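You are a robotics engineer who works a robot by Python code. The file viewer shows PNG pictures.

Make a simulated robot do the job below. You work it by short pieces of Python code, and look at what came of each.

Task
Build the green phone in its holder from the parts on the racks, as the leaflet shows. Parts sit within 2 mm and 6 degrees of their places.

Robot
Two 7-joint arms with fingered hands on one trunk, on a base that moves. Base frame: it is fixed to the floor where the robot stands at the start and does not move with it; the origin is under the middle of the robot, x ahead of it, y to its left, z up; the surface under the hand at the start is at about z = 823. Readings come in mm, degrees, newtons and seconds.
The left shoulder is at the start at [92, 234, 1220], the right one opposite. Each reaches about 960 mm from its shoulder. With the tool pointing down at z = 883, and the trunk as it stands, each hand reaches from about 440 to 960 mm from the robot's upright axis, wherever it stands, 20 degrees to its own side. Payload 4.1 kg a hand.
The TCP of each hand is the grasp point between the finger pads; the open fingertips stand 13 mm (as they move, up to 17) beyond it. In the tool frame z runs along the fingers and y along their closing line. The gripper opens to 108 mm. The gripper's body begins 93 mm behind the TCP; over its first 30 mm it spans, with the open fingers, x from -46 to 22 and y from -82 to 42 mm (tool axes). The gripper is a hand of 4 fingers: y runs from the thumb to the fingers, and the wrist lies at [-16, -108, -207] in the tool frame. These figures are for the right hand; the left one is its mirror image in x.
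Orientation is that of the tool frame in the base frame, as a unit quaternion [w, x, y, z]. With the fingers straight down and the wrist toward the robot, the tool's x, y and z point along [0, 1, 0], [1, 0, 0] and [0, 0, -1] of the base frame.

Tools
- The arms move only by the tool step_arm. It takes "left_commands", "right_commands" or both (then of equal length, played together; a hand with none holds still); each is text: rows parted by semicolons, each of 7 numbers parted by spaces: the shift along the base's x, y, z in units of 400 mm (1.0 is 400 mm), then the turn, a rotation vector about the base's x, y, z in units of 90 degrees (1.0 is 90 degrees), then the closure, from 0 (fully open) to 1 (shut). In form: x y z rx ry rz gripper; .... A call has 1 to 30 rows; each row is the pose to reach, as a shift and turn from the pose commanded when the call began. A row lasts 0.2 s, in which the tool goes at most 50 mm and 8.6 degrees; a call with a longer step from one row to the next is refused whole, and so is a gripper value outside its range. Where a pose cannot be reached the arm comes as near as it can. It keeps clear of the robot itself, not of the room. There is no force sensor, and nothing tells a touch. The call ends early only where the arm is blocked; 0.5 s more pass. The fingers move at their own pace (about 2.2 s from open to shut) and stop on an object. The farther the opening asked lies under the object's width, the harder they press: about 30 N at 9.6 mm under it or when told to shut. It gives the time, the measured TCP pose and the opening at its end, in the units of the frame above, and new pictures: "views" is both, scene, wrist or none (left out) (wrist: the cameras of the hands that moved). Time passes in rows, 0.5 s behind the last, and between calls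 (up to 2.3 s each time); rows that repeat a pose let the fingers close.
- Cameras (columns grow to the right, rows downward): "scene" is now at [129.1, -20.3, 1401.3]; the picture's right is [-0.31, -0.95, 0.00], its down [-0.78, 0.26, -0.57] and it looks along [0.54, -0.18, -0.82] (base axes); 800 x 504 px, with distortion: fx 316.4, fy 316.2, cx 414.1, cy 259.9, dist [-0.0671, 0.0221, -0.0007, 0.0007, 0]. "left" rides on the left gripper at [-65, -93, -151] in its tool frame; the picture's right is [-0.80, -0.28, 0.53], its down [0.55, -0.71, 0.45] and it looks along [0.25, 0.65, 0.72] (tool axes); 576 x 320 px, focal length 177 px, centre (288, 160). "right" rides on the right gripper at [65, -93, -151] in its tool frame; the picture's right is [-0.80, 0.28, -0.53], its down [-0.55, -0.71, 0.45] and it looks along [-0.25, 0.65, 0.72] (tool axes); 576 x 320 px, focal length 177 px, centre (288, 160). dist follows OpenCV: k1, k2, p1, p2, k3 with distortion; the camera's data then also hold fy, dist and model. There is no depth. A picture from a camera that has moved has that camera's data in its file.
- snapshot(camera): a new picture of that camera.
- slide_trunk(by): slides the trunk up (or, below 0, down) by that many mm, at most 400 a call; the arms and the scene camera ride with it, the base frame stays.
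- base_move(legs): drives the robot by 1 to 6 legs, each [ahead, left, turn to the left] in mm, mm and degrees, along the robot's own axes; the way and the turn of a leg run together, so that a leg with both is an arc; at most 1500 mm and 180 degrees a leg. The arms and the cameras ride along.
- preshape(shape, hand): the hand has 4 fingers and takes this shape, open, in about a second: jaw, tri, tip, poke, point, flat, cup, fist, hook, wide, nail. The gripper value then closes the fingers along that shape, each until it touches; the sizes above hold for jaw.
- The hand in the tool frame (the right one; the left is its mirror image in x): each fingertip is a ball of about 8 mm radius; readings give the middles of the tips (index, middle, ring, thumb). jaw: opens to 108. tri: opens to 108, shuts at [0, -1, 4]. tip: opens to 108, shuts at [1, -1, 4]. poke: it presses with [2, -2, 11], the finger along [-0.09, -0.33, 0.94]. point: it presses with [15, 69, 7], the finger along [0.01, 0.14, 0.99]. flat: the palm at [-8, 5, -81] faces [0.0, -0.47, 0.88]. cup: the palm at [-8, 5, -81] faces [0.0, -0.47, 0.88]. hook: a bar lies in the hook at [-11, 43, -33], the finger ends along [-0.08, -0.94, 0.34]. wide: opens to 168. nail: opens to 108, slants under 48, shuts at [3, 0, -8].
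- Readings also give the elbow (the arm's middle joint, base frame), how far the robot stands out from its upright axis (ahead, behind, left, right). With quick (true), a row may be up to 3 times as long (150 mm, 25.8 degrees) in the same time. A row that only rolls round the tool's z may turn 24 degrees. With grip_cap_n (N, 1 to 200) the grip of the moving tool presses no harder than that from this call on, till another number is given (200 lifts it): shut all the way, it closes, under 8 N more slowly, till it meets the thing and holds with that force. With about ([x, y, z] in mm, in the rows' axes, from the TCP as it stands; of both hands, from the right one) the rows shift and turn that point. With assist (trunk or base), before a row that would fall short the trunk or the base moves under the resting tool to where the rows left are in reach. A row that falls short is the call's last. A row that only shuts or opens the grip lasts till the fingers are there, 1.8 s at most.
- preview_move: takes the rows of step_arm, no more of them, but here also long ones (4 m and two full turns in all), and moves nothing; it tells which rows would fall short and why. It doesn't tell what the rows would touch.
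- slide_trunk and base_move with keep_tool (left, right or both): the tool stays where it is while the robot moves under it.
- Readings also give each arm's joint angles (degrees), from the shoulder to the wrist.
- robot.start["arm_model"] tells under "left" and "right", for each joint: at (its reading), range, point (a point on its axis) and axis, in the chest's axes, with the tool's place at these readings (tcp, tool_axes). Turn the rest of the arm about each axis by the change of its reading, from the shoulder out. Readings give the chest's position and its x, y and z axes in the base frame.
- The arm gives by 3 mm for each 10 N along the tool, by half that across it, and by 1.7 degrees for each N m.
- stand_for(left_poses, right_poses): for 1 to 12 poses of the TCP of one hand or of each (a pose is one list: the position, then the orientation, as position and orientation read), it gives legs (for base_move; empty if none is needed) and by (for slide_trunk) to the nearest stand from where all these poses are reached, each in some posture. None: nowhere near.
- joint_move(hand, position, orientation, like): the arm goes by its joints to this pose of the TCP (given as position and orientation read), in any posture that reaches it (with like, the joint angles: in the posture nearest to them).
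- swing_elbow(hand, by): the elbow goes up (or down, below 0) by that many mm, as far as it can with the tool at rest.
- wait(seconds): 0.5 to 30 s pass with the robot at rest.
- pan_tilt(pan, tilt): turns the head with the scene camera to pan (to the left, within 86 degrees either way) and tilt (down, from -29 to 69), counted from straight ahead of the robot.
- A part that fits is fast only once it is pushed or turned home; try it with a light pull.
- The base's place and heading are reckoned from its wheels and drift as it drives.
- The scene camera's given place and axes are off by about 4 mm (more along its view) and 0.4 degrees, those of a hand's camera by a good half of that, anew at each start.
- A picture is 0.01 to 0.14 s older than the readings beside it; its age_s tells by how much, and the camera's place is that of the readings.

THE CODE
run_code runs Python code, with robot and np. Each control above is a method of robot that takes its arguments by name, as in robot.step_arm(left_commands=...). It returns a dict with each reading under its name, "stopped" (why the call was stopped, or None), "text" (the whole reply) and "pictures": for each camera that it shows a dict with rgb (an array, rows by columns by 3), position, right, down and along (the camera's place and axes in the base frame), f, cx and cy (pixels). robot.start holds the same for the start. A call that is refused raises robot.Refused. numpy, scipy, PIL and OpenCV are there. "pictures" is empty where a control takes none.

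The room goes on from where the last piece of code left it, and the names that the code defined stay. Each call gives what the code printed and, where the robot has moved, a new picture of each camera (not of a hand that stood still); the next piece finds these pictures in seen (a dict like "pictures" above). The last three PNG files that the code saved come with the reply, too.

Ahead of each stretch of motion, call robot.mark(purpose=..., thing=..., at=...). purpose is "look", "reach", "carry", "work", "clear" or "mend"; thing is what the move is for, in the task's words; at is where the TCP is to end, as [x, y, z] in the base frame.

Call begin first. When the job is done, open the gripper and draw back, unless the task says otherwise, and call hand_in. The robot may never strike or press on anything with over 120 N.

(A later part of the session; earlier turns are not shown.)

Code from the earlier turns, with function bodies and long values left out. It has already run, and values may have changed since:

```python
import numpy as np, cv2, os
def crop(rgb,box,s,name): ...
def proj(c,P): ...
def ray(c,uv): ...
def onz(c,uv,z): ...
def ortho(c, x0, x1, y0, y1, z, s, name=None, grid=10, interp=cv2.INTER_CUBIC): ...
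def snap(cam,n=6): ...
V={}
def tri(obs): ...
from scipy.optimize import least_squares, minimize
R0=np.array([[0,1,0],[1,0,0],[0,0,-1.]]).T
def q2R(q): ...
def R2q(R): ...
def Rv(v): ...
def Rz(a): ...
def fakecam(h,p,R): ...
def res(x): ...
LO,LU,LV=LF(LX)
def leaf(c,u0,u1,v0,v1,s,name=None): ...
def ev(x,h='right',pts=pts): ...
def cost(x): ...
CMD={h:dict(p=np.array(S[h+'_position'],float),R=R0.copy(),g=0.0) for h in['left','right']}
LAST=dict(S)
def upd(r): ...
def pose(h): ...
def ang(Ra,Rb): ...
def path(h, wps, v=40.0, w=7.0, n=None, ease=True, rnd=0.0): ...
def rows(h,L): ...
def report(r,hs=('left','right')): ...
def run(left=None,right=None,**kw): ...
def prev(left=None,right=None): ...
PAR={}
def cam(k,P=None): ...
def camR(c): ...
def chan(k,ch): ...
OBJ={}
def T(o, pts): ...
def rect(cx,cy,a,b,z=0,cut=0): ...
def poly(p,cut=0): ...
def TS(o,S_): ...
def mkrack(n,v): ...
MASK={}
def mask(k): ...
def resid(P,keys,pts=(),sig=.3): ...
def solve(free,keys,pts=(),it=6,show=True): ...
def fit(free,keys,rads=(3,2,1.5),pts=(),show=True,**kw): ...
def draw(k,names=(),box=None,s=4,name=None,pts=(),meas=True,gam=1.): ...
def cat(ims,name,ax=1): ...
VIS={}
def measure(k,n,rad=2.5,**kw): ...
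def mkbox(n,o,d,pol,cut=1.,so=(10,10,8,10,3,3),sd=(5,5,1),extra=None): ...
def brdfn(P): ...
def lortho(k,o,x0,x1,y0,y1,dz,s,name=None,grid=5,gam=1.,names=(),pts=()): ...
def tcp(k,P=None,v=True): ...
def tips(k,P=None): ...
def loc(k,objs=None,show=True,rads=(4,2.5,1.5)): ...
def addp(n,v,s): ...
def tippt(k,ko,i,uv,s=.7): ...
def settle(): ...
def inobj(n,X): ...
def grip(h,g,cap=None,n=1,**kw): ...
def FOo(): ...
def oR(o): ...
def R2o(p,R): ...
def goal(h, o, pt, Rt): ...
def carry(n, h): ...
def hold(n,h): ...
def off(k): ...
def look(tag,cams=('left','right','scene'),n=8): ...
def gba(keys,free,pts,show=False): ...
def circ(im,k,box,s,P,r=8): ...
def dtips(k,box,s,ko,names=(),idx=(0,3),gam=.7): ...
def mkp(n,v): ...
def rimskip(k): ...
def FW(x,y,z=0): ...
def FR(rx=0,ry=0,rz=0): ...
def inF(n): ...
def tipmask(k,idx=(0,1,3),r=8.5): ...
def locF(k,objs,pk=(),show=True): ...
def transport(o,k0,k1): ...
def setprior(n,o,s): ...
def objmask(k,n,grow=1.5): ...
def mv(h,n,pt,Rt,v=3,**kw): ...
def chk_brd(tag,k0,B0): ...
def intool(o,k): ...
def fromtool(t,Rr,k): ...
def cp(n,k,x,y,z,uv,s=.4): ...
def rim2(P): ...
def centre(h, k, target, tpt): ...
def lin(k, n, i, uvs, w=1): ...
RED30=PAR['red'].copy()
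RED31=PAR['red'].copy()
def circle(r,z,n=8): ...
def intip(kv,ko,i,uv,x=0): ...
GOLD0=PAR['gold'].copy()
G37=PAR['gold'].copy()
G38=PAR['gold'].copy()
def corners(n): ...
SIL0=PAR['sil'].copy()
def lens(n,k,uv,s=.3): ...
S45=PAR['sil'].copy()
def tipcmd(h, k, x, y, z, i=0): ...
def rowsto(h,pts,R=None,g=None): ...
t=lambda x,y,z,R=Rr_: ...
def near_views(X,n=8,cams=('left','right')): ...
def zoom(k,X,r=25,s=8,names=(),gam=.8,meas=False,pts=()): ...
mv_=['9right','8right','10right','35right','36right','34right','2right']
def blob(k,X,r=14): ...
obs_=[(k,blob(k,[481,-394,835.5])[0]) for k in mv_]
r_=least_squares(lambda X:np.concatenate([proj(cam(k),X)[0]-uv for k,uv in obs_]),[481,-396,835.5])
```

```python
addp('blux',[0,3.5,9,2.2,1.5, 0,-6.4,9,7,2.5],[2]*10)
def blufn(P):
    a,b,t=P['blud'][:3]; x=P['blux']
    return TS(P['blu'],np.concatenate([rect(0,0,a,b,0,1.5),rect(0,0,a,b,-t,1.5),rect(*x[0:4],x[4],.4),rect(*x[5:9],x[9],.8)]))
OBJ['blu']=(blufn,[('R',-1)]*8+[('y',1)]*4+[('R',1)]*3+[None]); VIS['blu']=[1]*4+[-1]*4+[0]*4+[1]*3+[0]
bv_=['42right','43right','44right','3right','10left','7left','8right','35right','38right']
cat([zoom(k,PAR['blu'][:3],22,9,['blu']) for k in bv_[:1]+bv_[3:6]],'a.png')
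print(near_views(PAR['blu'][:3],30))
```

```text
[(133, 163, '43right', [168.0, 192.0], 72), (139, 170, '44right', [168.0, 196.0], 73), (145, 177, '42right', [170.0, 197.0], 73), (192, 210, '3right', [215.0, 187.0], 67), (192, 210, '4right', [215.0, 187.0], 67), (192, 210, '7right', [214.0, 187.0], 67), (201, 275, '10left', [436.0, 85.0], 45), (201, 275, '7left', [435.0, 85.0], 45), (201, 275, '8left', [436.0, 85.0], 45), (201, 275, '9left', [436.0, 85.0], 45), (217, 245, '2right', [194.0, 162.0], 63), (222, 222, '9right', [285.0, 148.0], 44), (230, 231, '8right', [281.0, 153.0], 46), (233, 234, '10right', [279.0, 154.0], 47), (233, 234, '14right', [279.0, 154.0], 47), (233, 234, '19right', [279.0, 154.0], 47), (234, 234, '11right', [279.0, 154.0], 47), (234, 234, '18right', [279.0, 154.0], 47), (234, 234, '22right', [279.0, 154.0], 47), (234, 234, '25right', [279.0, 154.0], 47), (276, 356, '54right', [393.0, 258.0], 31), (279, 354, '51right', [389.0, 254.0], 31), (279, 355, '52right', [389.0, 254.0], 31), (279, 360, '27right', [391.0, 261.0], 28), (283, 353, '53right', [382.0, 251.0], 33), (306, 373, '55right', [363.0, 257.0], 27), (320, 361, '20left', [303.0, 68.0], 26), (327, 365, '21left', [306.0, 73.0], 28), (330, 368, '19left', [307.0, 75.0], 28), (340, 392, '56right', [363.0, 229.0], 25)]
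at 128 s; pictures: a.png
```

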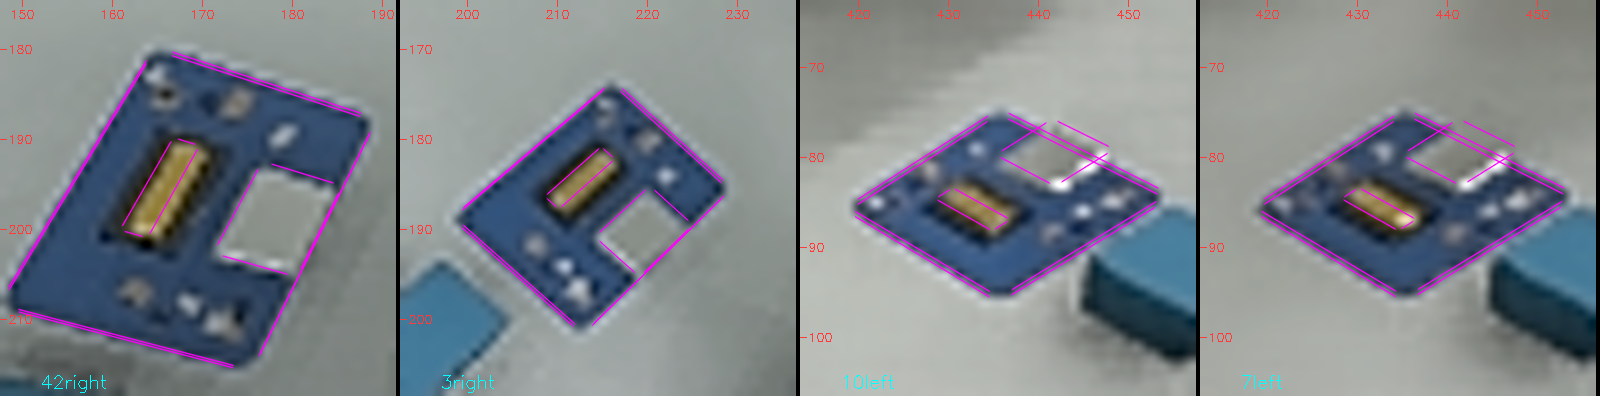

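```python
ks=['42right','43right','44right','3right','10left','7left','8right','9right','2right']
setprior('blu',PAR['blu'],[3,3,2,3,.3,.3]); setprior('blud',PAR['blud'],[1,1,.3])
fit(['blu','blud','blux'],[(k,'blu') for k in ks],rads=(2,1.5,1.2),chunk=5)
cat([zoom(k,PAR['blu'][:3],22,9,['blu']) for k in ['42right','3right','10left','9right']],'a.png')
Rb_=Rz(93.4)@R0
p0=CMD['right']['p']
hov=np.array([566.65,-275.1,868.])-Rb_@np.array([2.5,-.9,0])+[1.4,1.7,0]
L=path('right',[(p0+[0,0,38],None,0,22),(hov+[0,0,15],Rb_,0),(hov,Rb_,0,25)],v=40,w=8,rnd=.8)
print(len(L),hov); print(prev(right=L))
```

```text
n 199 med px 0.064 out 0.01
  blu [ 566.64 -275.14  824.86    3.51   -0.04    0.02] +- [0.05 0.03 0.13 0.23 0.26 0.28]
  blud [25.14 20.02  0.71] +- [0.1  0.08 0.18]
  blux [ 0.07  2.97  9.45  3.15  1.06 -0.31 -6.28  8.84  7.06  1.91] +- [0.12 0.07 0.16 0.11 0.24 0.9  0.9  1.79 1.79 0.36]
16 [ 570.49222383 -272.35331822  868.        ]
every row is in reach
right fingertips at the last pose, as now bent (base frame): [[566.0, -277.0, 866.0], [579.0, -277.0, 919.0], [596.0, -280.0, 928.0], [563.0, -278.0, 912.0]]
{'stopped': None, 'text': 'every row is in reach\nright fingertips at the last pose, as now bent (base frame): [[566.0, -277.0, 866.0], [579.0, -277.0, 919.0], [596.0, -280.0, 928.0], [563.0, -278.0, 912.0]]', 'every row is in reach': '', 'right fingertips at the last pose, as now bent (base frame)': [[566.0, -277.0, 866.0], [579.0, -277.0, 919.0], [596.0, -280.0, 928.0], [563.0, -278.0, 912.0]], 'pictures': {}}
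at 128 s; pictures: scene, a.png
```

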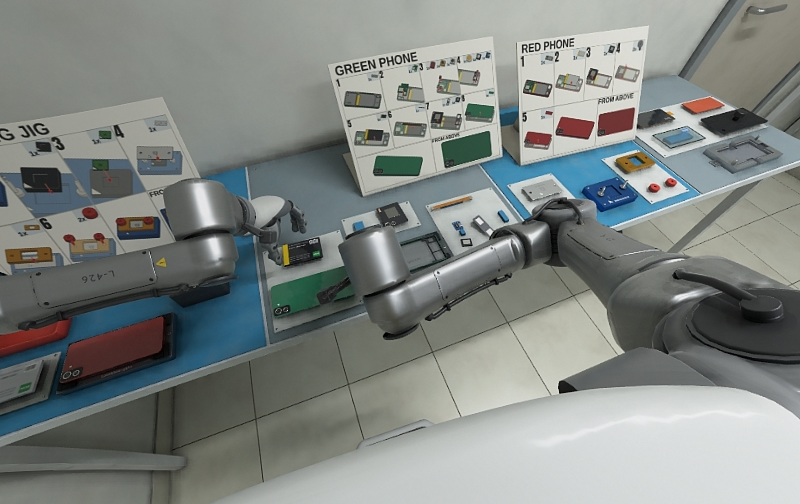

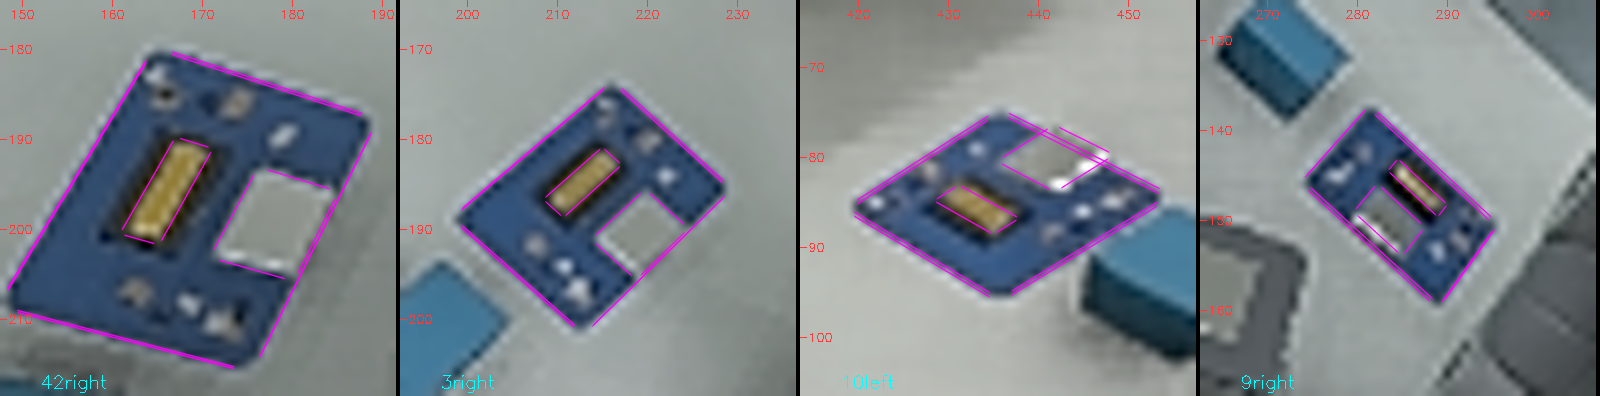

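```python
print(T(PAR['brk'],[[34.6,11.2,0],[34.6,-11.2,0],[-34.6,11.2,0],[-34.6,-11.2,0]]).round(1))
for k in V:
    if k.endswith('right') and 'st' in V[k] and V[k]['st'].get('right_shape')=='nail':
        p,R=tcp(k); print(k,p.round(0),round(np.degrees(np.arctan2(R[1,1],R[0,1]))),V[k]['st']['right_opening'],np.array(V[k]['st']['right_fingertips'])[[0,3]].tolist(), k.replace('right','left') in V)
```

```text
[[ 562.1 -307.5  839.7]
 [ 570.  -328.3  842.5]
 [ 499.7 -333.3  824.4]
 [ 507.6 -354.1  827.2]]
3right [ 594. -333.  865.] 16 18.8 [[1.8, 15.1, -7.5], [0.9, -17.0, -10.3]] True
4right [ 594. -332.  864.] 16 21.5 [[2.3, 18.4, -8.4], [1.3, -18.9, -8.9]] True
7right [ 595. -333.  865.] 16 21.5 [[2.3, 18.4, -8.4], [1.3, -18.9, -8.9]] True
8right [ 600. -330.  837.] 104 24.7 [[2.0, 18.6, -8.5], [0.4, -20.4, -9.4]] True
9right [ 601. -330.  825.] 104 7.8 [[2.7, 12.2, -8.4], [2.2, -11.7, -8.7]] True
10right [ 600. -330.  842.] 104 6.2 [[3.5, 11.3, -7.4], [1.4, -11.1, -9.4]] True
11right [ 600. -330.  842.] 104 5.8 [[3.3, 10.7, -7.1], [1.7, -10.9, -9.2]] True
14right [ 600. -330.  842.] 104 5.5 [[3.3, 10.7, -7.1], [2.5, -11.6, -9.3]] True
18right [ 600. -330.  842.] 104 5.1 [[3.3, 10.7, -7.1], [1.8, -10.8, -8.8]] True
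19right [ 600. -330.  842.] 104 4.1 [[3.3, 10.7, -7.1], [1.8, -10.8, -8.8]] True
22right [ 600. -330.  843.] 104 5.0 [[2.3, 10.8, -6.6], [1.6, -10.5, -9.5]] True
25right [ 600. -330.  843.] 104 5.7 [[2.3, 10.8, -6.6], [1.5, -11.1, -8.8]] True
27right [525. -55. 854.] 3 0.0 [[3.2, 5.8, -7.2], [2.1, -7.0, -8.9]] True
28right [538. -90. 856.] 27 23.4 [[2.9, 20.3, -7.0], [0.5, -19.9, -9.5]] True
29right [538. -89. 845.] 27 23.4 [[2.9, 20.3, -7.0], [0.5, -19.9, -9.5]] False
30right [538. -88. 849.] 27 5.5 [[3.6, 9.1, -7.6], [1.7, -12.3, -7.3]] True
31right [526. -56. 847.] 4 4.6 [[3.2, 10.0, -6.5], [1.3, -12.1, -9.0]] True
32right [524. -58. 847.] 5 5.6 [[3.9, 10.5, -7.1], [1.3, -12.1, -9.0]] True
33right [525. -57. 847.] 5 16.9 [[2.2, 16.5, -6.9], [1.4, -16.8, -9.0]] True
34right [ 478. -312.  847.] 93 21.4 [[1.8, 19.3, -7.2], [-0.3, -19.7, -8.4]] True
35right [ 478. -313.  834.] 93 21.4 [[1.8, 19.3, -7.2], [-0.3, -19.7, -8.4]] False
36right [ 477. -313.  835.] 93 3.4 [[3.8, 9.0, -7.1], [1.9, -11.1, -8.7]] False
37right [ 478. -313.  843.] 93 3.0 [[3.8, 9.0, -7.1], [2.1, -11.2, -8.3]] False
38right [476. -72. 847.] 93 3.7 [[3.5, 10.0, -6.2], [2.0, -9.8, -9.4]] True
39right [476. -73. 843.] 93 2.4 [[2.7, 8.4, -6.0], [2.0, -11.0, -8.0]] False
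40right [477. -72. 843.] 93 14.7 [[2.2, 16.0, -7.9], [1.1, -15.9, -8.1]] False
41right [476. -78. 842.] 93 16.1 [[2.2, 16.0, -7.9], [0.9, -16.7, -9.0]] False
42right [ 601. -369.  841.] -8 21.7 [[2.6, 19.1, -6.6], [-0.1, -20.3, -9.0]] True
43right [ 602. -370.  826.] -8 6.7 [[3.3, 10.6, -8.1], [2.5, -12.0, -8.6]] False
44right [ 602. -370.  833.] -8 5.8 [[3.3, 11.5, -5.9], [1.7, -11.1, -9.1]] False
45right [475. -61. 851.] 3 7.6 [[2.9, 11.3, -7.5], [1.7, -12.5, -9.0]] True
46right [474. -62. 845.] 3 8.6 [[2.9, 11.3, -7.5], [1.7, -12.5, -9.0]] True
47right [474. -62. 844.] 3 18.3 [[1.9, 16.6, -8.2], [0.9, -18.0, -8.7]] True
at 128 s; pictures: none, as the robot has not moved
```

```python
def side(k,ko,s=8,y0=-60,y1=60,z0=-70,z1=10,xt=1.):
    p,R=tcp(ko); c=cam(k); ys=np.arange(y0,y1,1/s); zs=np.arange(z0,z1,1/s); Y,Z=np.meshgrid(ys,zs)
    P=np.stack([np.full(Y.size,xt),Y.ravel(),Z.ravel()],1)@R.T+p; uv=proj(c,P).astype(np.float32)
    im=cv2.remap(V[k]['avg'],uv[:,0].reshape(Y.shape),uv[:,1].reshape(Y.shape),cv2.INTER_CUBIC); im=(255*np.clip(im/255,0,1)**.7).astype(np.uint8)
    for y in range(y0,y1,10): cv2.line(im,((y-y0)*s,0),((y-y0)*s,im.shape[0]),(255,255,0),1); cv2.putText(im,str(y),((y-y0)*s+2,12),0,.4,(255,0,0),1)
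    for z in range(z0,z1,10): cv2.line(im,(0,(z-z0)*s),(im.shape[1],(z-z0)*s),(255,255,0),1); cv2.putText(im,str(z),(2,(z-z0)*s+12),0,.4,(255,0,0),1)
    for t in np.array(V[ko]['st'][V[ko]['cam']+'_fingertips'])[[0,3]]: cv2.circle(im,(int((t[1]-y0)*s),int((t[2]-z0)*s)),8*s,(255,0,255),1)
    d=R.T@(p-c['position']); print(k,'view dir in tool',(d/np.linalg.norm(d)).round(2))
    return im
cat([side('28left','28right',6),side('42left','42right',6)],'a.png'); cat([side('33left','33right',6),side('47left','47right',6)],'b.png');
```

```text
28left view dir in tool [-0.66 -0.32  0.68]
42left view dir in tool [-0.86  0.36  0.36]
33left view dir in tool [-0.75 -0.2   0.62]
47left view dir in tool [-0.64 -0.    0.77]
at 128 s; pictures: a.png, b.png
```

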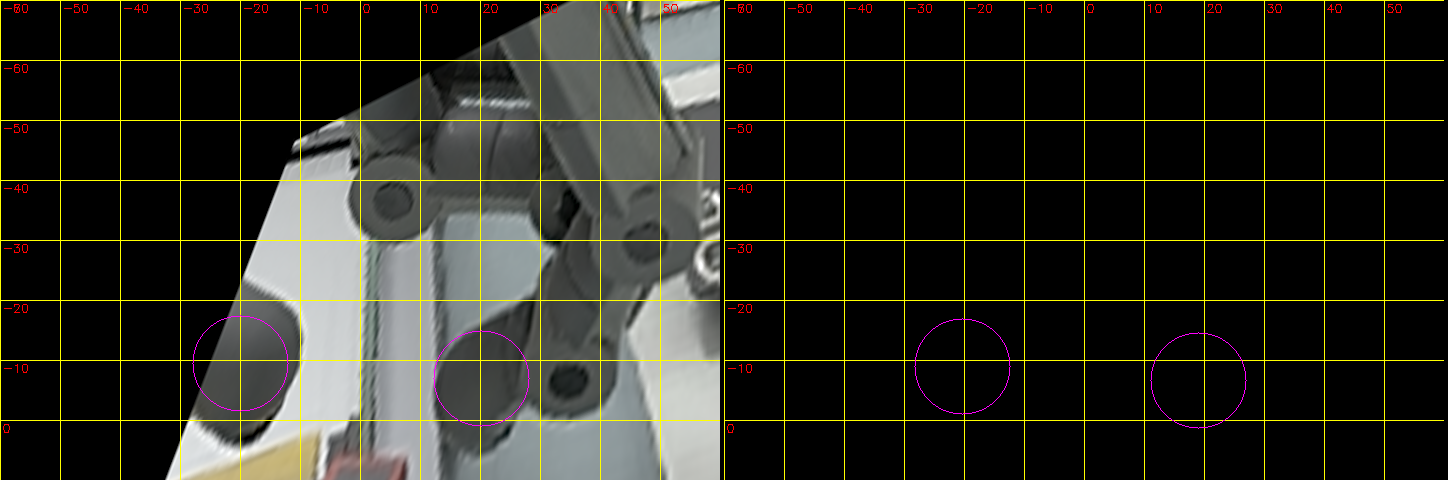

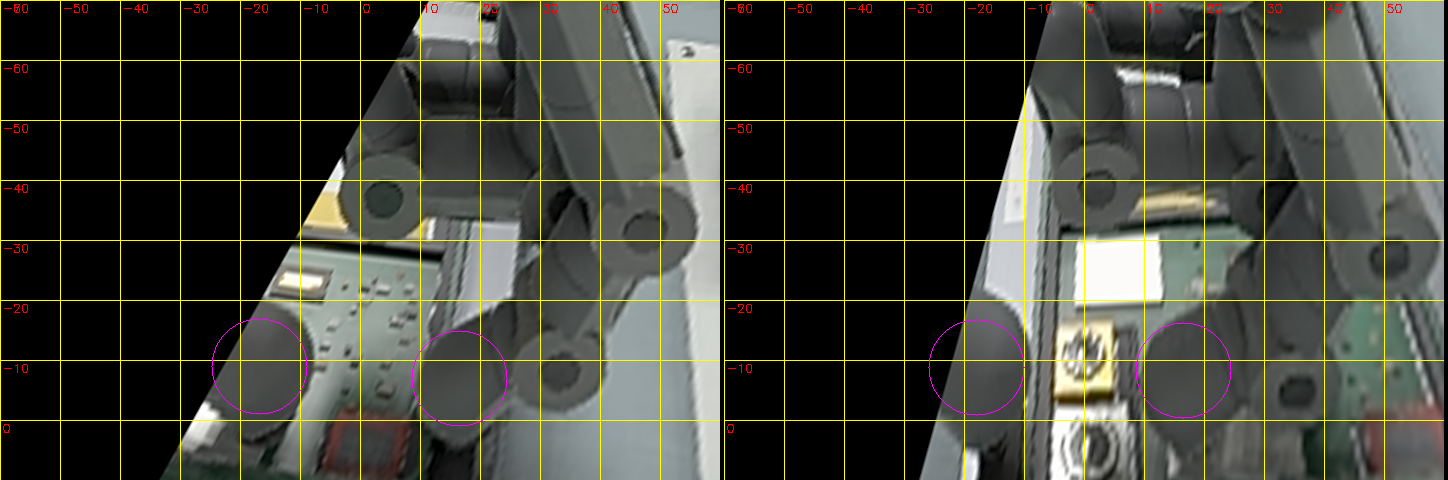

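```python
cat([side('34scene','34right',5,-80,60,-80,20),side('8scene','8right',5,-80,60,-80,20)],'a.png')
cat([side('34right','34right',5,-80,60,-80,20),side('8left','8right',5,-80,60,-80,20)],'b.png')
cat([draw('34right',(),(230,90,450,300),4,meas=False,gam=.7),zoom('8left',tcp('8right')[0]+[0,0,25],50,8)],'c.png');
```

```text
34scene view dir in tool [-0.46 -0.43  0.77]
8scene view dir in tool [-0.48 -0.52  0.71]
34right view dir in tool [-0.34  0.48  0.81]
8left view dir in tool [-0.44 -0.69  0.57]
at 128 s; pictures: a.png, b.png, c.png
```

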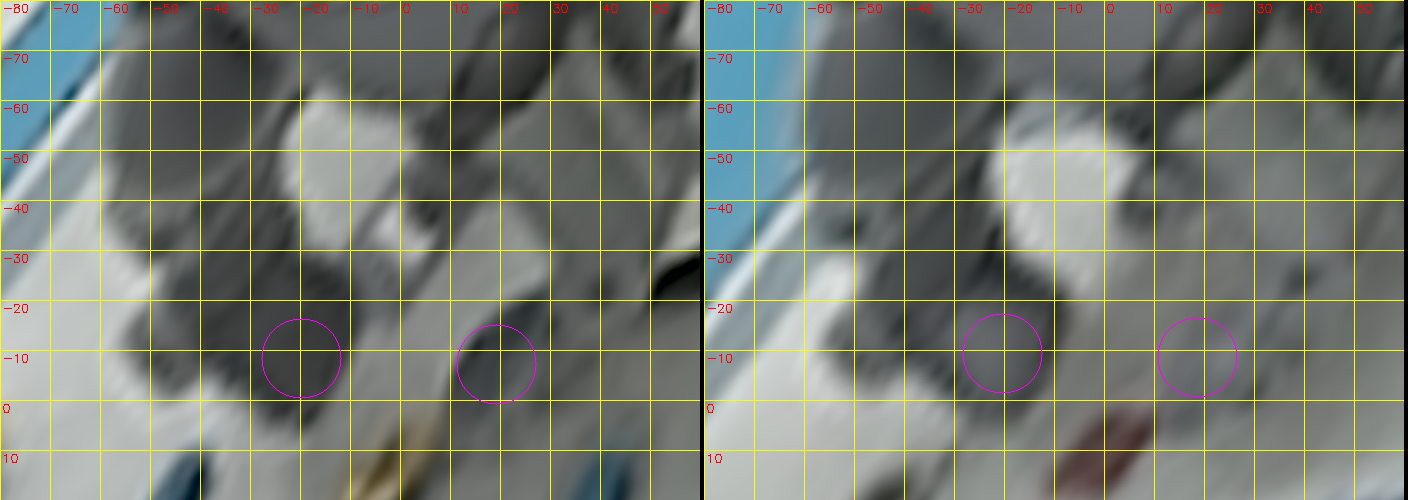

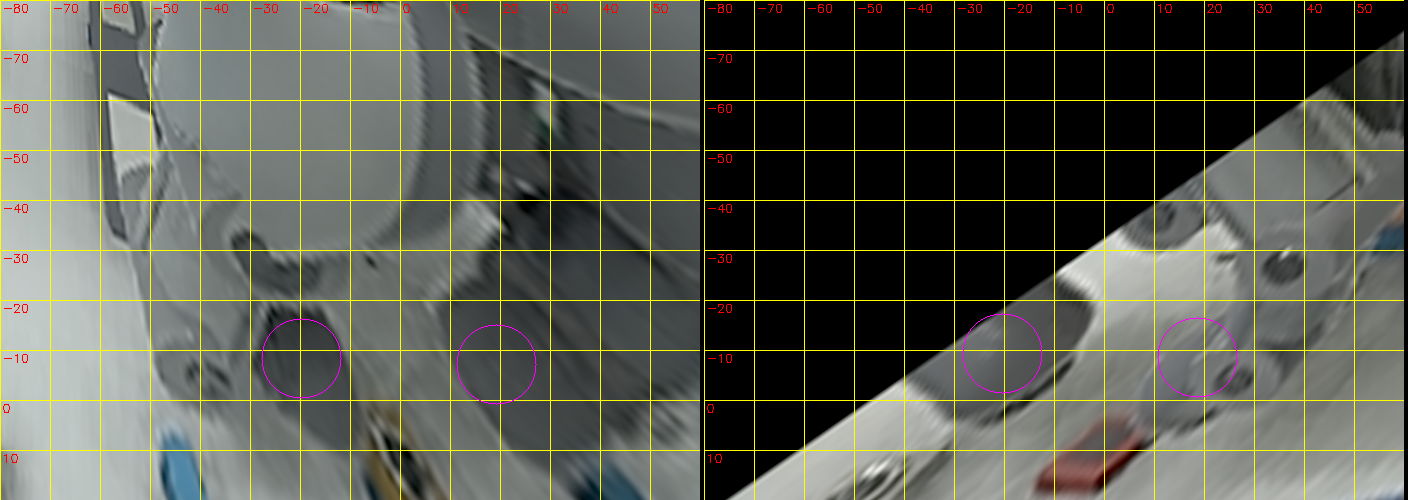

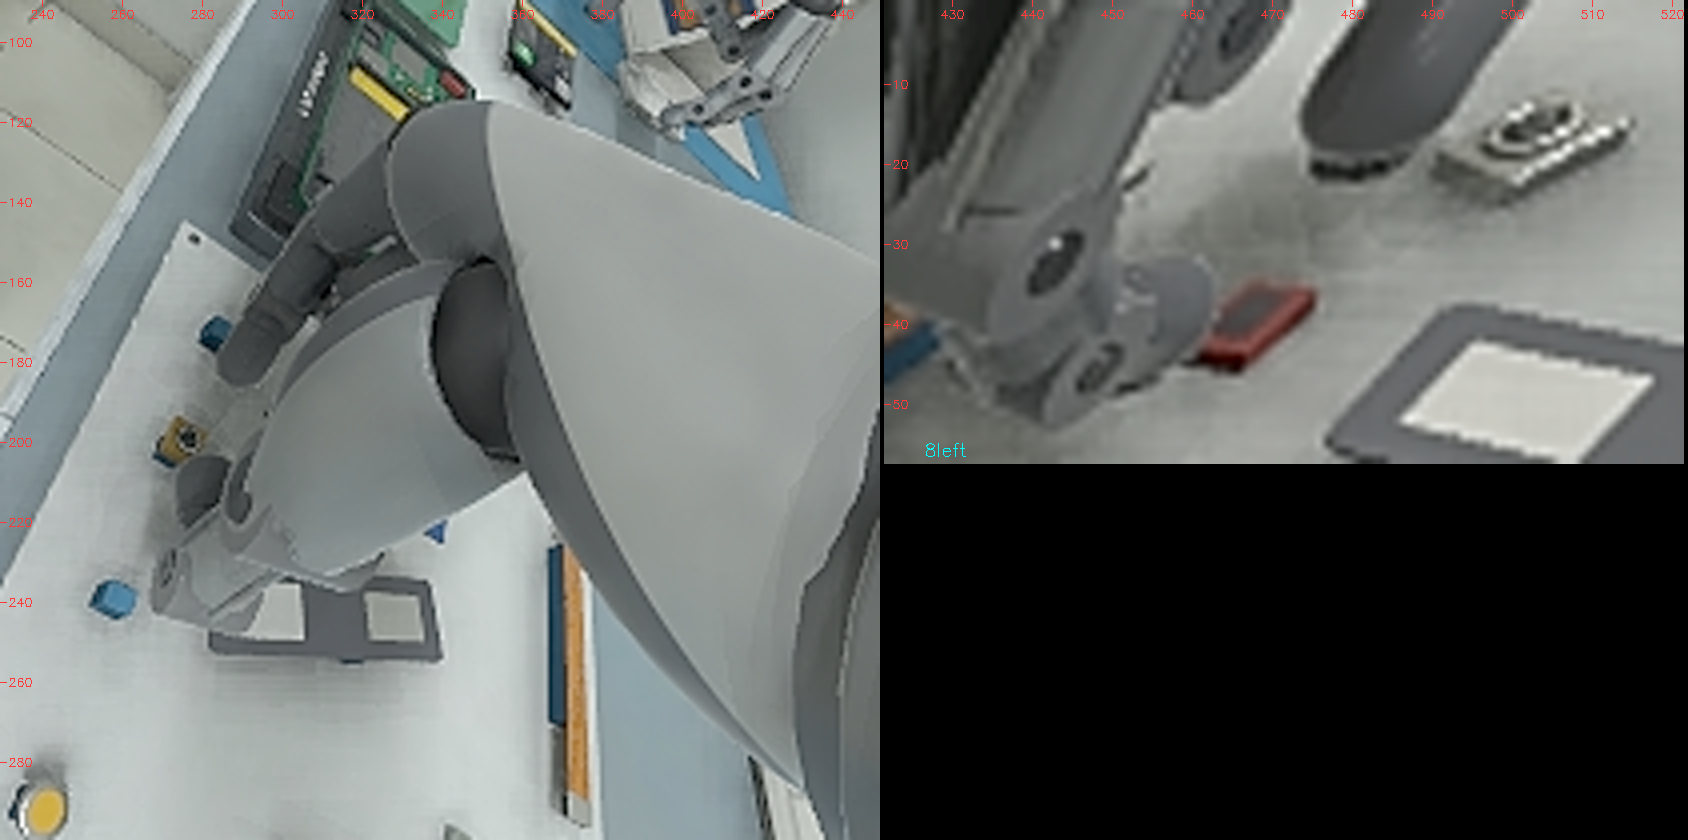

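```python
for nm,o,k in [('gold0',GOLD0,'35right'),('G37',G37,'37right'),('G38',G38,'38right'),('sil0',SIL0,'42right'),('S45',S45,'45right'),('red30',RED30,'30right'),('red31',RED31,'31right')]:
    t,Rr=intool(o,k); p,R=tcp(k)
    print(nm,np.round(o,1),'hand yaw',round(np.degrees(np.arctan2(R[1,1],R[0,1])),1),'in tool',t.round(1),np.array(V[k]['st']['right_fingertips'])[[0,3]].tolist())
for k in ['8right','9right','29right','30right','42right','43right','44right']:
    print(k,V[k].get('cmd'),tcp(k)[0].round(1),tips(k)[[0,3]].round(1).tolist())
```

```text
gold0 [ 475.4 -313.4  836.8    3.1   -0.    -0. ] hand yaw 93.0 in tool [ 2.3  0.2 -2.4] [[1.8, 19.3, -7.2], [-0.3, -19.7, -8.4]]
G37 [ 475.7 -313.3  845.2    3.1    0.     0. ] hand yaw 93.0 in tool [ 1.9 -0.6 -1.7] [[3.8, 9.0, -7.1], [2.1, -11.2, -8.3]]
G38 [474.  -71.  848.9   3.3  -7.    0. ] hand yaw 93.0 in tool [ 2.4  0.6 -1.6] [[3.5, 10.0, -6.2], [2.0, -9.8, -9.4]]
sil0 [ 600.4 -367.   828.2   -8.     0.     0. ] hand yaw -8.2 in tool [ 1.7 -0.4 12.5] [[2.6, 19.1, -6.6], [-0.1, -20.3, -9.0]]
S45 [475.7 -57.4 851.6   4.    2.8   5. ] hand yaw 3.2 in tool [ 3.3  0.5 -0.7] [[2.9, 11.3, -7.5], [1.7, -12.5, -9.0]]
red30 [535.5 -86.1 851.6 -60.5  28.1 -15.1] hand yaw 27.5 in tool [ 3.4 -1.4 -2.8] [[3.6, 9.1, -7.6], [1.7, -12.3, -7.3]]
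red31 [525.6 -53.5 849.2 -87.5  17.3   0.3] hand yaw 3.9 in tool [ 3.  -0.6 -1.7] [[3.2, 10.0, -6.5], [1.3, -12.1, -9.0]]
8right [ 601.3625985  -328.33471017  837.6       ] [ 599.9 -330.3  837.3] [[593.5, -312.8, 845.8], [604.6, -350.2, 846.6]]
9right [ 602.04206633 -327.75305436  825.        ] [ 600.5 -330.1  825.5] [[595.0, -318.9, 833.9], [601.3, -342.0, 834.2]]
29right [540.91087949 -88.08756357 846.05025644] [538.4 -89.  845.1] [[554.9, -77.1, 852.4], [520.4, -97.8, 854.3]]
30right [540.91087949 -88.08756357 850.05025644] [538.3 -88.5 848.8] [[544.6, -81.2, 856.5], [526.5, -92.7, 855.9]]
42right [ 603.23746886 -368.73304466  840.        ] [ 600.5 -368.8  840.7] [[619.8, -368.9, 847.3], [580.4, -366.0, 849.7]]
43right [ 603.70712457 -369.70742832  825.4       ] [ 601.8 -370.   825.9] [[612.7, -368.2, 834.0], [590.3, -365.8, 834.5]]
44right [ 603.70712457 -369.70742832  834.4       ] [ 602.  -369.9  833.4] [[613.9, -368.3, 839.3], [591.3, -366.6, 842.5]]
at 128 s; pictures: none, as the robot has not moved
```

```python
Rb_=Rz(97.5)@R0
tgt=T(PAR['blu'],[2.0,0,0]); tgt[2]=825
base_=tgt-Rb_@np.array([1.6,-.4,0])+[1.4,1.7,0]
robot.mark(purpose='reach',thing='blue board',at=[round(float(x),1) for x in base_])
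p0=CMD['right']['p']
L=path('right',[(p0+[0,0,38],None,0,22),(base_+[0,0,58],Rb_,0),(base_+[0,0,46],Rb_,0,25)],v=40,w=8,rnd=.8)
r=run(right=L)
r=robot.preshape(shape='nail',hand='right'); upd(r); CMD['right']['g']=0
g_=1-28/108
L=[(base_+[0,0,z],Rb_,g) for z,g in [(45,.12),(44,.24),(42,.36),(40,.48),(37,.6),(33,.7),(29,g_),(25,g_),(22,g_),(21,g_)]]
r=run(right=L,grip_cap_n=5)
look('58'); MASK['58right']=MASK['3right']
loc('58right',['rC','rB','top','rim','spk','blu','flex'])
print(off('58right'),inobj('blu',tips('58right')[[0,3]]).round(1))
draw('58right',['blu','brk','spk'],(150,90,450,320),4,'a.png',pts=tips('58right')[[0,3]],gam=.8);
```

```text
right p [ 570.  -274.5  871.8] err [-1.6 -1.8  0.8] rot err [0.   0.   0.07] open 0.0 tips [[1.4, 1.0, 3.1], [-10.3, -3.9, -51.5], [-27.6, -7.6, -59.7], [6.1, -4.2, -44.2]] 
   q [61.1, 71.0, -70.7, 104.2, 118.6, -56.7, -65.4] elbow [316.6, -546.9, 1195.0]
t 131.9 chest [8.8, 3.1, 1203.9] base [-3.6, 2.1, -0.1]
right p [ 569.8 -273.   847.1] err [-1.8 -0.3  1.1] rot err [-0.11 -0.01 -0.05] open 43.3 tips [[1.5, 22.0, -6.7], [-10.3, -3.9, -51.5], [-27.6, -7.6, -59.7], [-3.8, -36.7, -3.5]] 
   q [59.1, 69.3, -71.1, 102.6, 117.0, -55.5, -66.6] elbow [316.4, -540.5, 1181.1]
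t 135.3 chest [8.8, 3.1, 1203.9] base [-3.6, 2.1, -0.1]
n 110 med px 0.044 out 0.0
  v_58right [-0.38  0.57  0.26 -0.05  0.02 -0.02] +- [0.3  0.21 0.14 0.05 0.08 0.04]
[-1.57578495 -0.97668456 -0.28770536] [[  0.4  23.1  27.5]
 [  9.8 -35.1  24.4]]
at 136 s; pictures: scene, right, a.png
```

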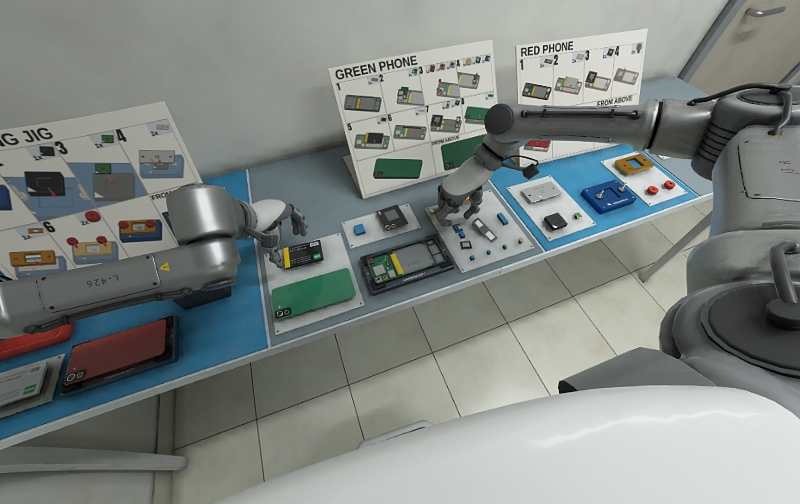

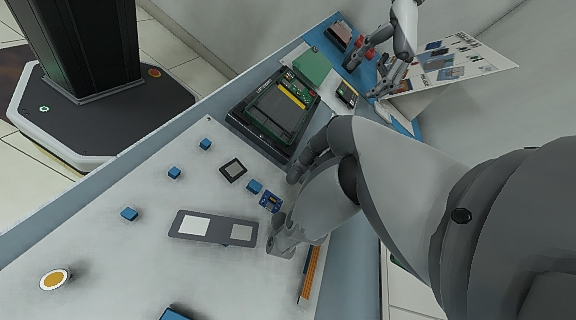

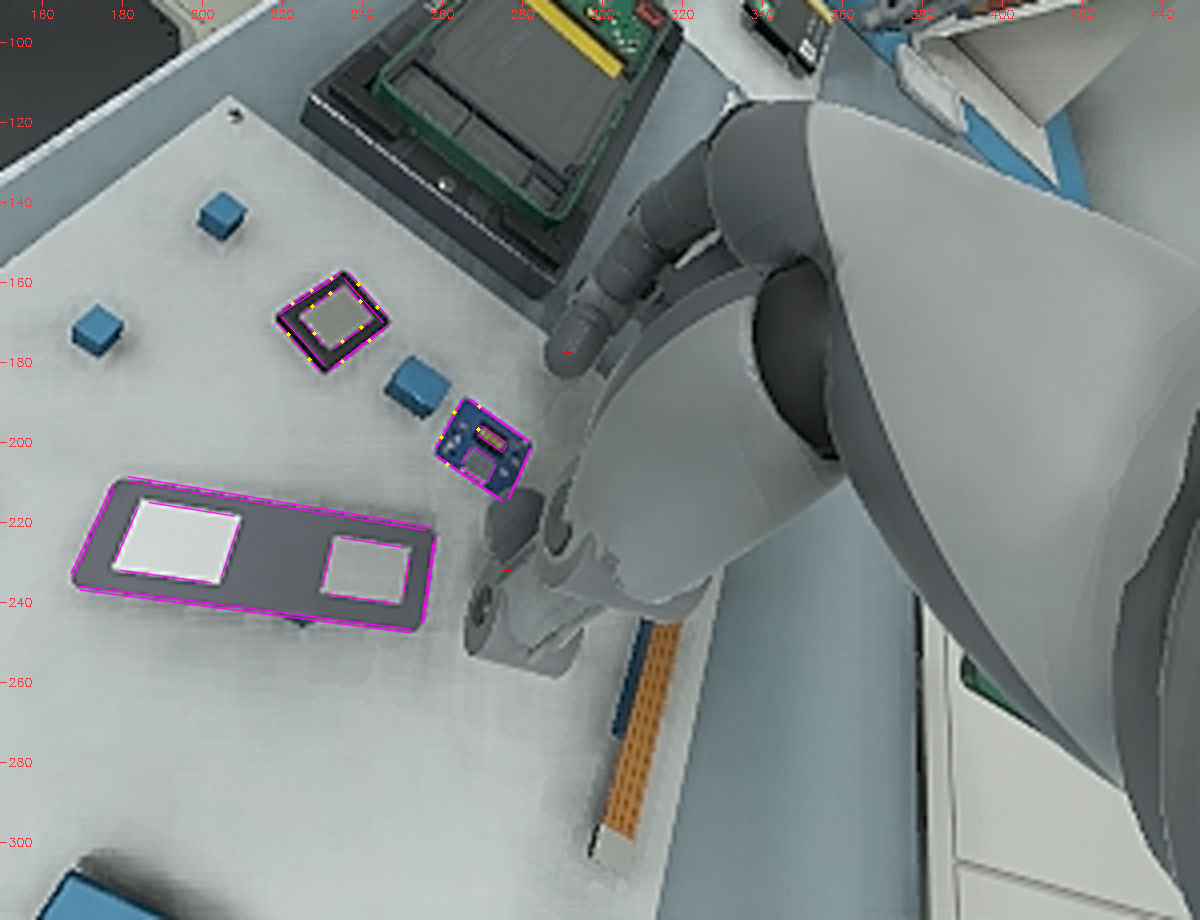

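```python
c=cam('58right'); p,R=tcp('58right')
for z in (-13,-16,-19):
    X=onz(c,np.array([[269.5,241.],[265.8,252.]]),p[2]-z); print(z,((X-p)@R).round(1).tolist(),inobj('brk',X-[0,0,20.5]).round(1).tolist())
print(inobj('blu',p+R@np.array([1.6,-.4,0])).round(2))
w=robot.snapshot(camera='right'); print({k:v for k,v in w.items() if k not in('pictures','text')})
```

```text
-13 [[3.6, -49.1, -12.9], [3.4, -57.6, -12.9]] [[38.4, -6.6, -4.7], [36.4, -14.8, -5.3]]
-16 [[4.9, -50.0, -15.9], [4.7, -58.3, -15.9]] [[37.6, -7.5, -1.5], [35.7, -15.6, -2.1]]
-19 [[6.1, -50.9, -18.9], [6.0, -59.0, -18.9]] [[36.8, -8.5, 1.6], [34.9, -16.4, 1.1]]
[[ 1.86  0.72 20.85]]
{'stopped': None, 'taken': ''}
at 136 s; pictures: none, as the robot has not moved
```

```python
pc=centre('right','58right',T(PAR['blu'],[2.4,0.3,0]),[1.6,-.4,0]); pc[2]=824.9; print(pc)
r=run(right=rowsto('right',[pc+[0,0,z] for z in (18,13,8.5,5,2.5,1,0)]))
look('59',('right','scene')); MASK['59right']=MASK['3right']
loc('59right',['rC','rB','top','rim','spk','flex'])
print(off('59right'),inobj('blu',tips('59right')[[0,3]]).round(1))
draw('59right',['blu','brk','spk'],(150,120,350,280),6,'a.png',pts=tips('59right')[[0,3]],gam=.8,meas=False);
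```

```text
[ 572.1294527  -273.10789366  824.9       ]
right p [ 571.2 -273.6  826.1] err [-0.9 -0.5  1.2] rot err [-0.01  0.11 -0.05] open 29.0 tips [[1.9, 21.7, -7.4], [-10.3, -3.9, -51.5], [-27.6, -7.6, -59.7], [-0.3, -22.7, -9.2]] 
   q [57.4, 67.7, -71.2, 100.6, 116.2, -54.9, -68.0] elbow [317.5, -541.3, 1166.8]
t 137.5 chest [8.4, 3.3, 1204.0] base [-3.6, 2.1, -0.1]
n 109 med px 0.062 out 0.0
  v_59right [-1.63  0.55 -0.26 -0.11  0.08 -0.06] +- [0.26 0.19 0.12 0.05 0.07 0.04]
[-1.05044479 -0.94915516  0.49995089] [[  1.1  22.3   7.9]
 [  6.4 -21.8   9.8]]
at 138 s; pictures: scene, right, a.png
```

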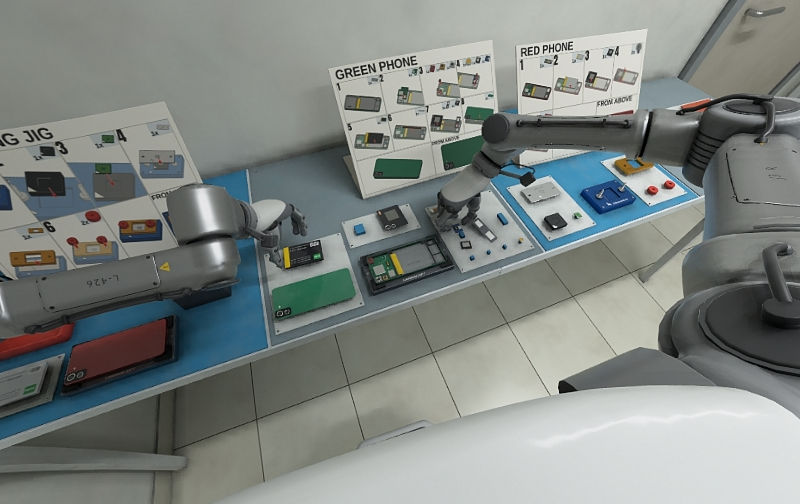

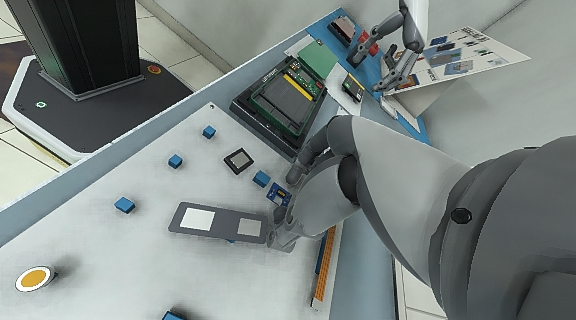

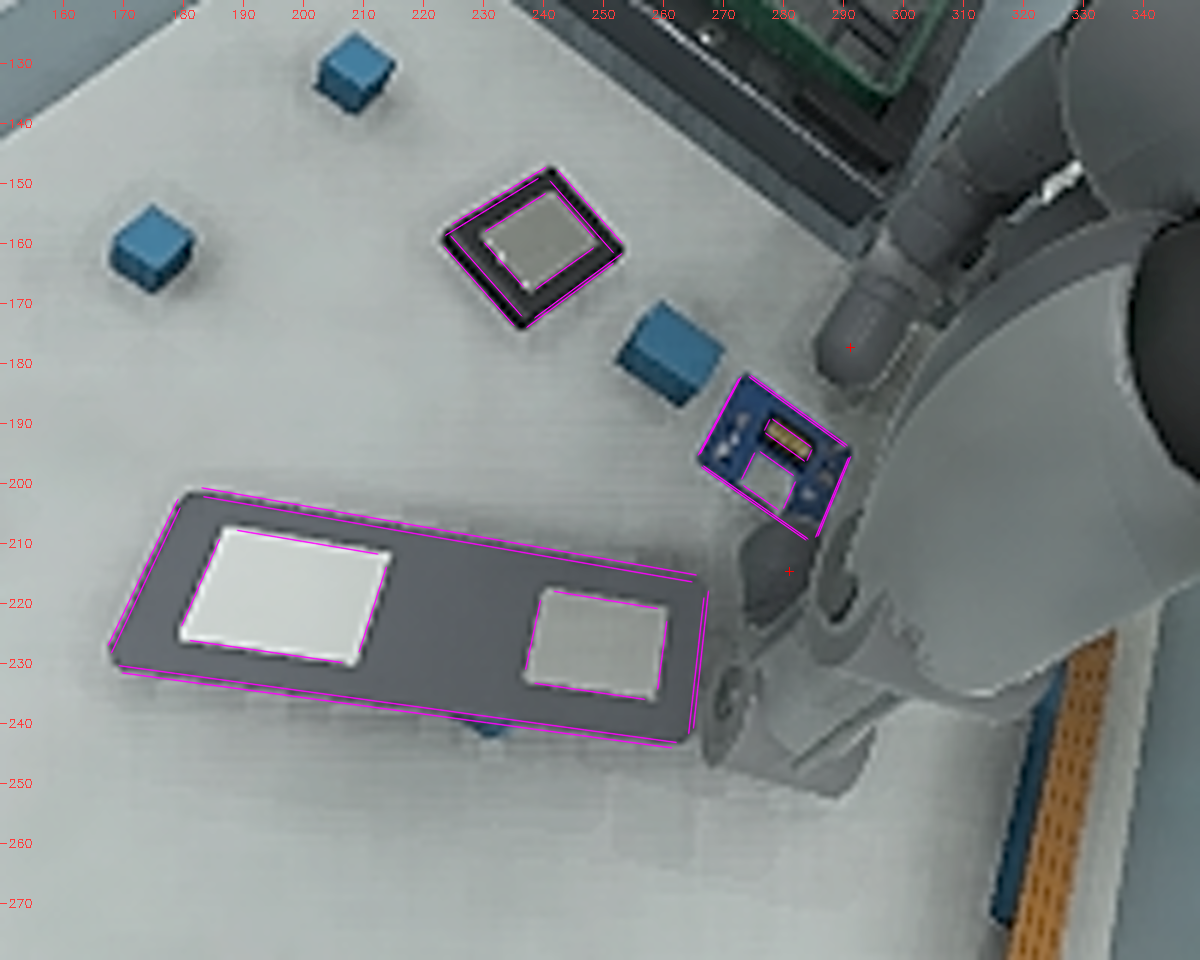

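```python
BLU0=PAR['blu'].copy()
pc=CMD['right']['p']+[-1.0,0,0.1]
r=run(right=[(pc,CMD['right']['R'],1.0)]*2,grip_cap_n=5)
r=grip('right',1.0,5)
look('60',('right',)); MASK['60right']=MASK['3right']
loc('60right',['rC','rB','top','rim','spk','flex'])
print(off('60right'),inobj('blu',tips('60right')[[0,3]]).round(1))
draw('60right',['blu','brk','spk'],(240,160,320,240),12,'a.png',pts=tips('60right')[[0,3]],gam=.8,meas=False);
```

```text
right p [ 570.  -271.6  827.4] err [-1.1  1.5  2.4] rot err [-0.11 -0.01 -0.05] open 12.0 tips [[1.8, 14.3, -7.3], [-10.3, -3.9, -51.5], [-27.6, -7.6, -59.7], [0.5, -14.7, -7.3]] 
   q [57.4, 67.9, -71.2, 101.1, 116.1, -54.7, -67.8] elbow [321.3, -541.8, 1166.4]
t 138.4 chest [8.8, 3.0, 1204.0] base [-3.6, 2.1, -0.1]
right p [ 568.4 -273.9  826.7] err [-2.7 -0.8  1.7] rot err [-0.11 -0.01 -0.05] open 14.5 tips [[3.4, 14.8, -7.3], [-8.4, -3.6, -57.4], [-28.0, -8.3, -65.3], [1.6, -15.2, -9.6]] 
   q [57.4, 67.9, -71.2, 101.1, 116.1, -54.6, -67.8] elbow [321.3, -541.8, 1166.4]
t 139.1 chest [9.1, 2.8, 1203.9] base [-3.6, 2.1, -0.1]
n 111 med px 0.066 out 0.0
  v_60right [-0.24 -0.6   0.48 -0.05  0.04 -0.02] +- [0.26 0.19 0.12 0.04 0.07 0.04]
[-1.42115721 -1.09118509  0.52266559] [[ -1.3  15.3   8. ]
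 [  2.6 -14.5  10.3]]
at 139 s; pictures: scene, right, a.png
```

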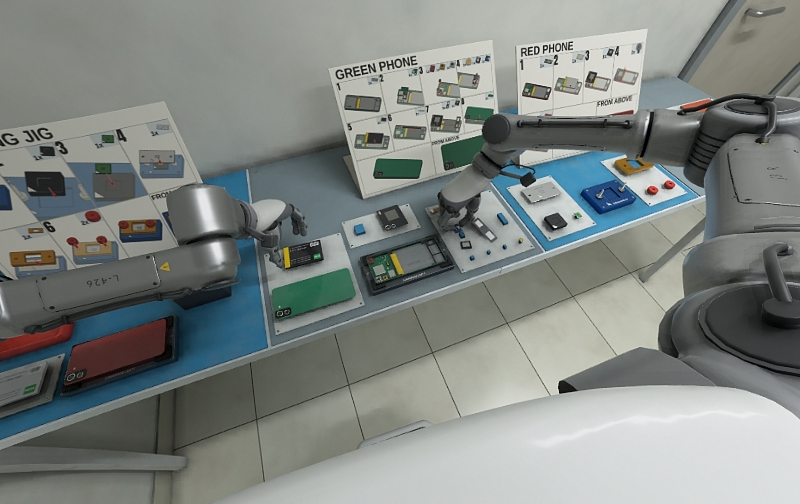

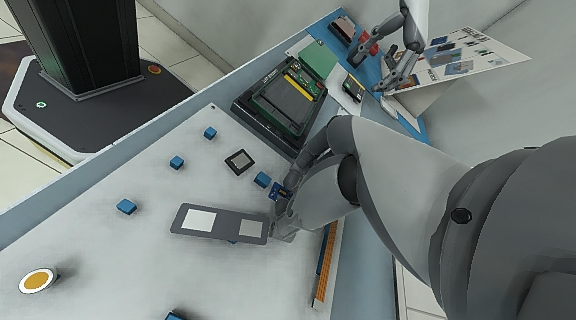

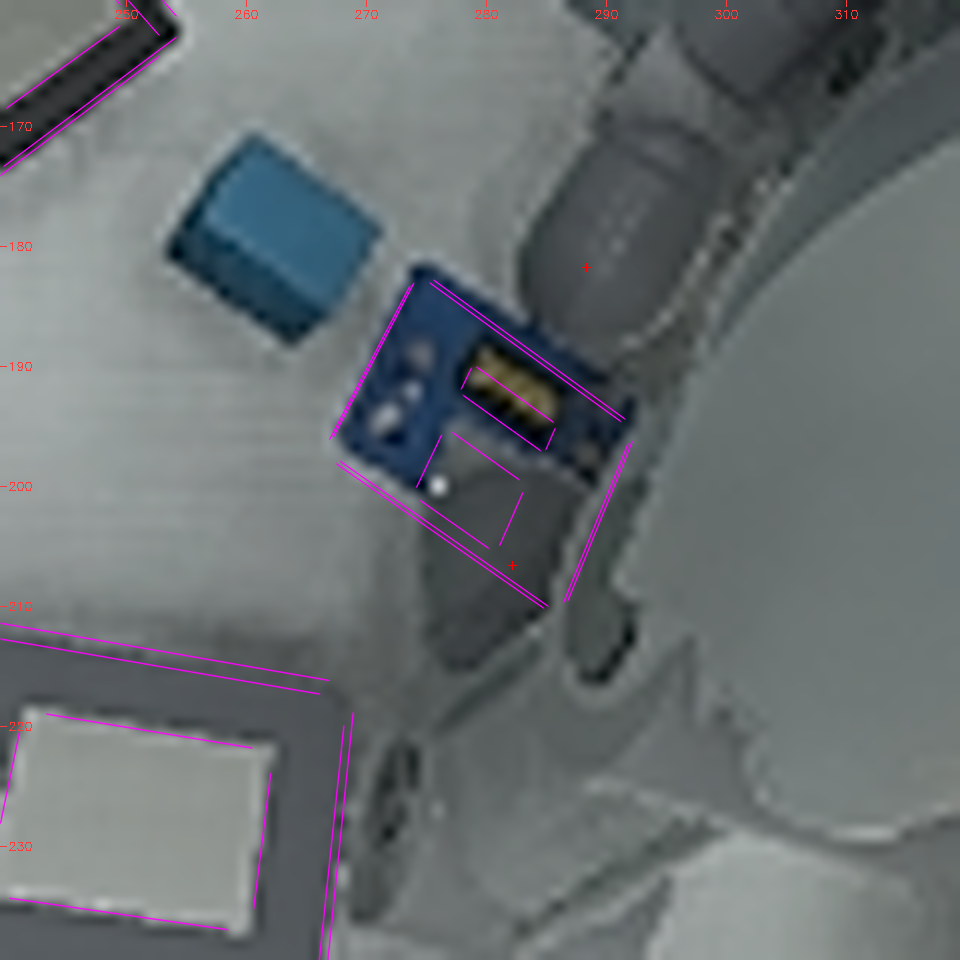

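```python
MB=[[(274.5,199),(279,196.5),(289,199),(292,190),(297,180),(305,140),(330,112),(365,114),(470,165),(576,140),(576,320),(425,320),(420,280),(365,212),(325,240),(290,250),(267,245),(268,220),(274,215)],
    [(282,186),(281,180),(290,165),(305,140),(305,175),(293,191),(288,191)]]
MASK['60right']=MB
setprior('blu',BLU0,[3,3,.3,6,2,2]); PAR['blu'][1]+=1.2
fit(['blu'],[('60right','blu')],rads=(2,1.5,1.2),chunk=3); B60=PAR['blu'].copy()
im1=draw('60right',['blu'],(255,170,305,220),14,gam=.6)
Rt=FR(-12,0,0); pt=FW(6.2,-68.0,5.7+6)
pg,Rg=goal('right',B60,pt,Rt); print(pg)
robot.mark(purpose='carry',thing='blue board',at=[round(float(x),1) for x in pg-[0,0,6]])
p0=CMD['right']['p']
L=rowsto('right',[p0+[0,0,z] for z in (4,11,19,27)])
sv=dict(CMD['right']); CMD['right']=dict(p=L[-1][0],R=L[-1][1],g=1.0)
L+=path('right',[(p0+[-3,6,38],None,1.,14),(pg+[3,-4,14],Rg,1.,24),(pg,Rg,1.,9)],w=5,rnd=.7); CMD['right']=sv
r=run(right=L)
look('61',('right','scene')); MASK['61right']=MB
locF('61right',['rC','rA','rB','top','rim2','stripe','spk'],['pspk','pbat'])
B61=transport(B60,'60right','61right'); PAR['blu']=B61.copy(); print(inF('blu'),off('61right'))
im2=draw('61right',['blu','pblu'],(255,170,305,220),14,gam=.6,meas=False); cat([im1,im2],'a.png')
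draw('61right',['rim2','pblu','pspk','pmot','pbat','stripe'],(190,110,340,260),7,'b.png',gam=.6);
```

```text
n 17 med px 0.116 out 0.0
  blu [ 566.31 -273.08  824.85    7.07   -0.23    0.21] +- [0.16 0.25 0.3  1.25 1.32 1.66]
[ 519.34921432 -196.25331585  849.91580925]
right p [ 518.8 -198.1  849.8] err [-0.5 -1.8 -0.1] rot err [ 0.05  0.17 -0.01] open 14.4 tips [[3.4, 14.8, -7.3], [-8.8, -2.7, -62.0], [-26.4, -4.5, -69.2], [0.6, -13.8, -8.6]] 
   q [66.3, 66.8, -82.3, 122.5, 89.1, -49.8, -28.6] elbow [340.2, -525.7, 1195.2]
t 142.0 chest [10.5, 3.2, 1203.2] base [-3.6, 2.1, -0.1]
n 148 med px 0.134 out 0.02
  v_61right [-0.2  -1.72  0.37  0.18  0.17  0.04] +- [0.21 0.14 0.11 0.03 0.05 0.03]
[  6.09 -67.82  11.1   -0.02 -12.2    0.23] [-1.54298265 -0.90325759 -0.09354695]
at 142 s; pictures: scene, right, a.png, b.png
```

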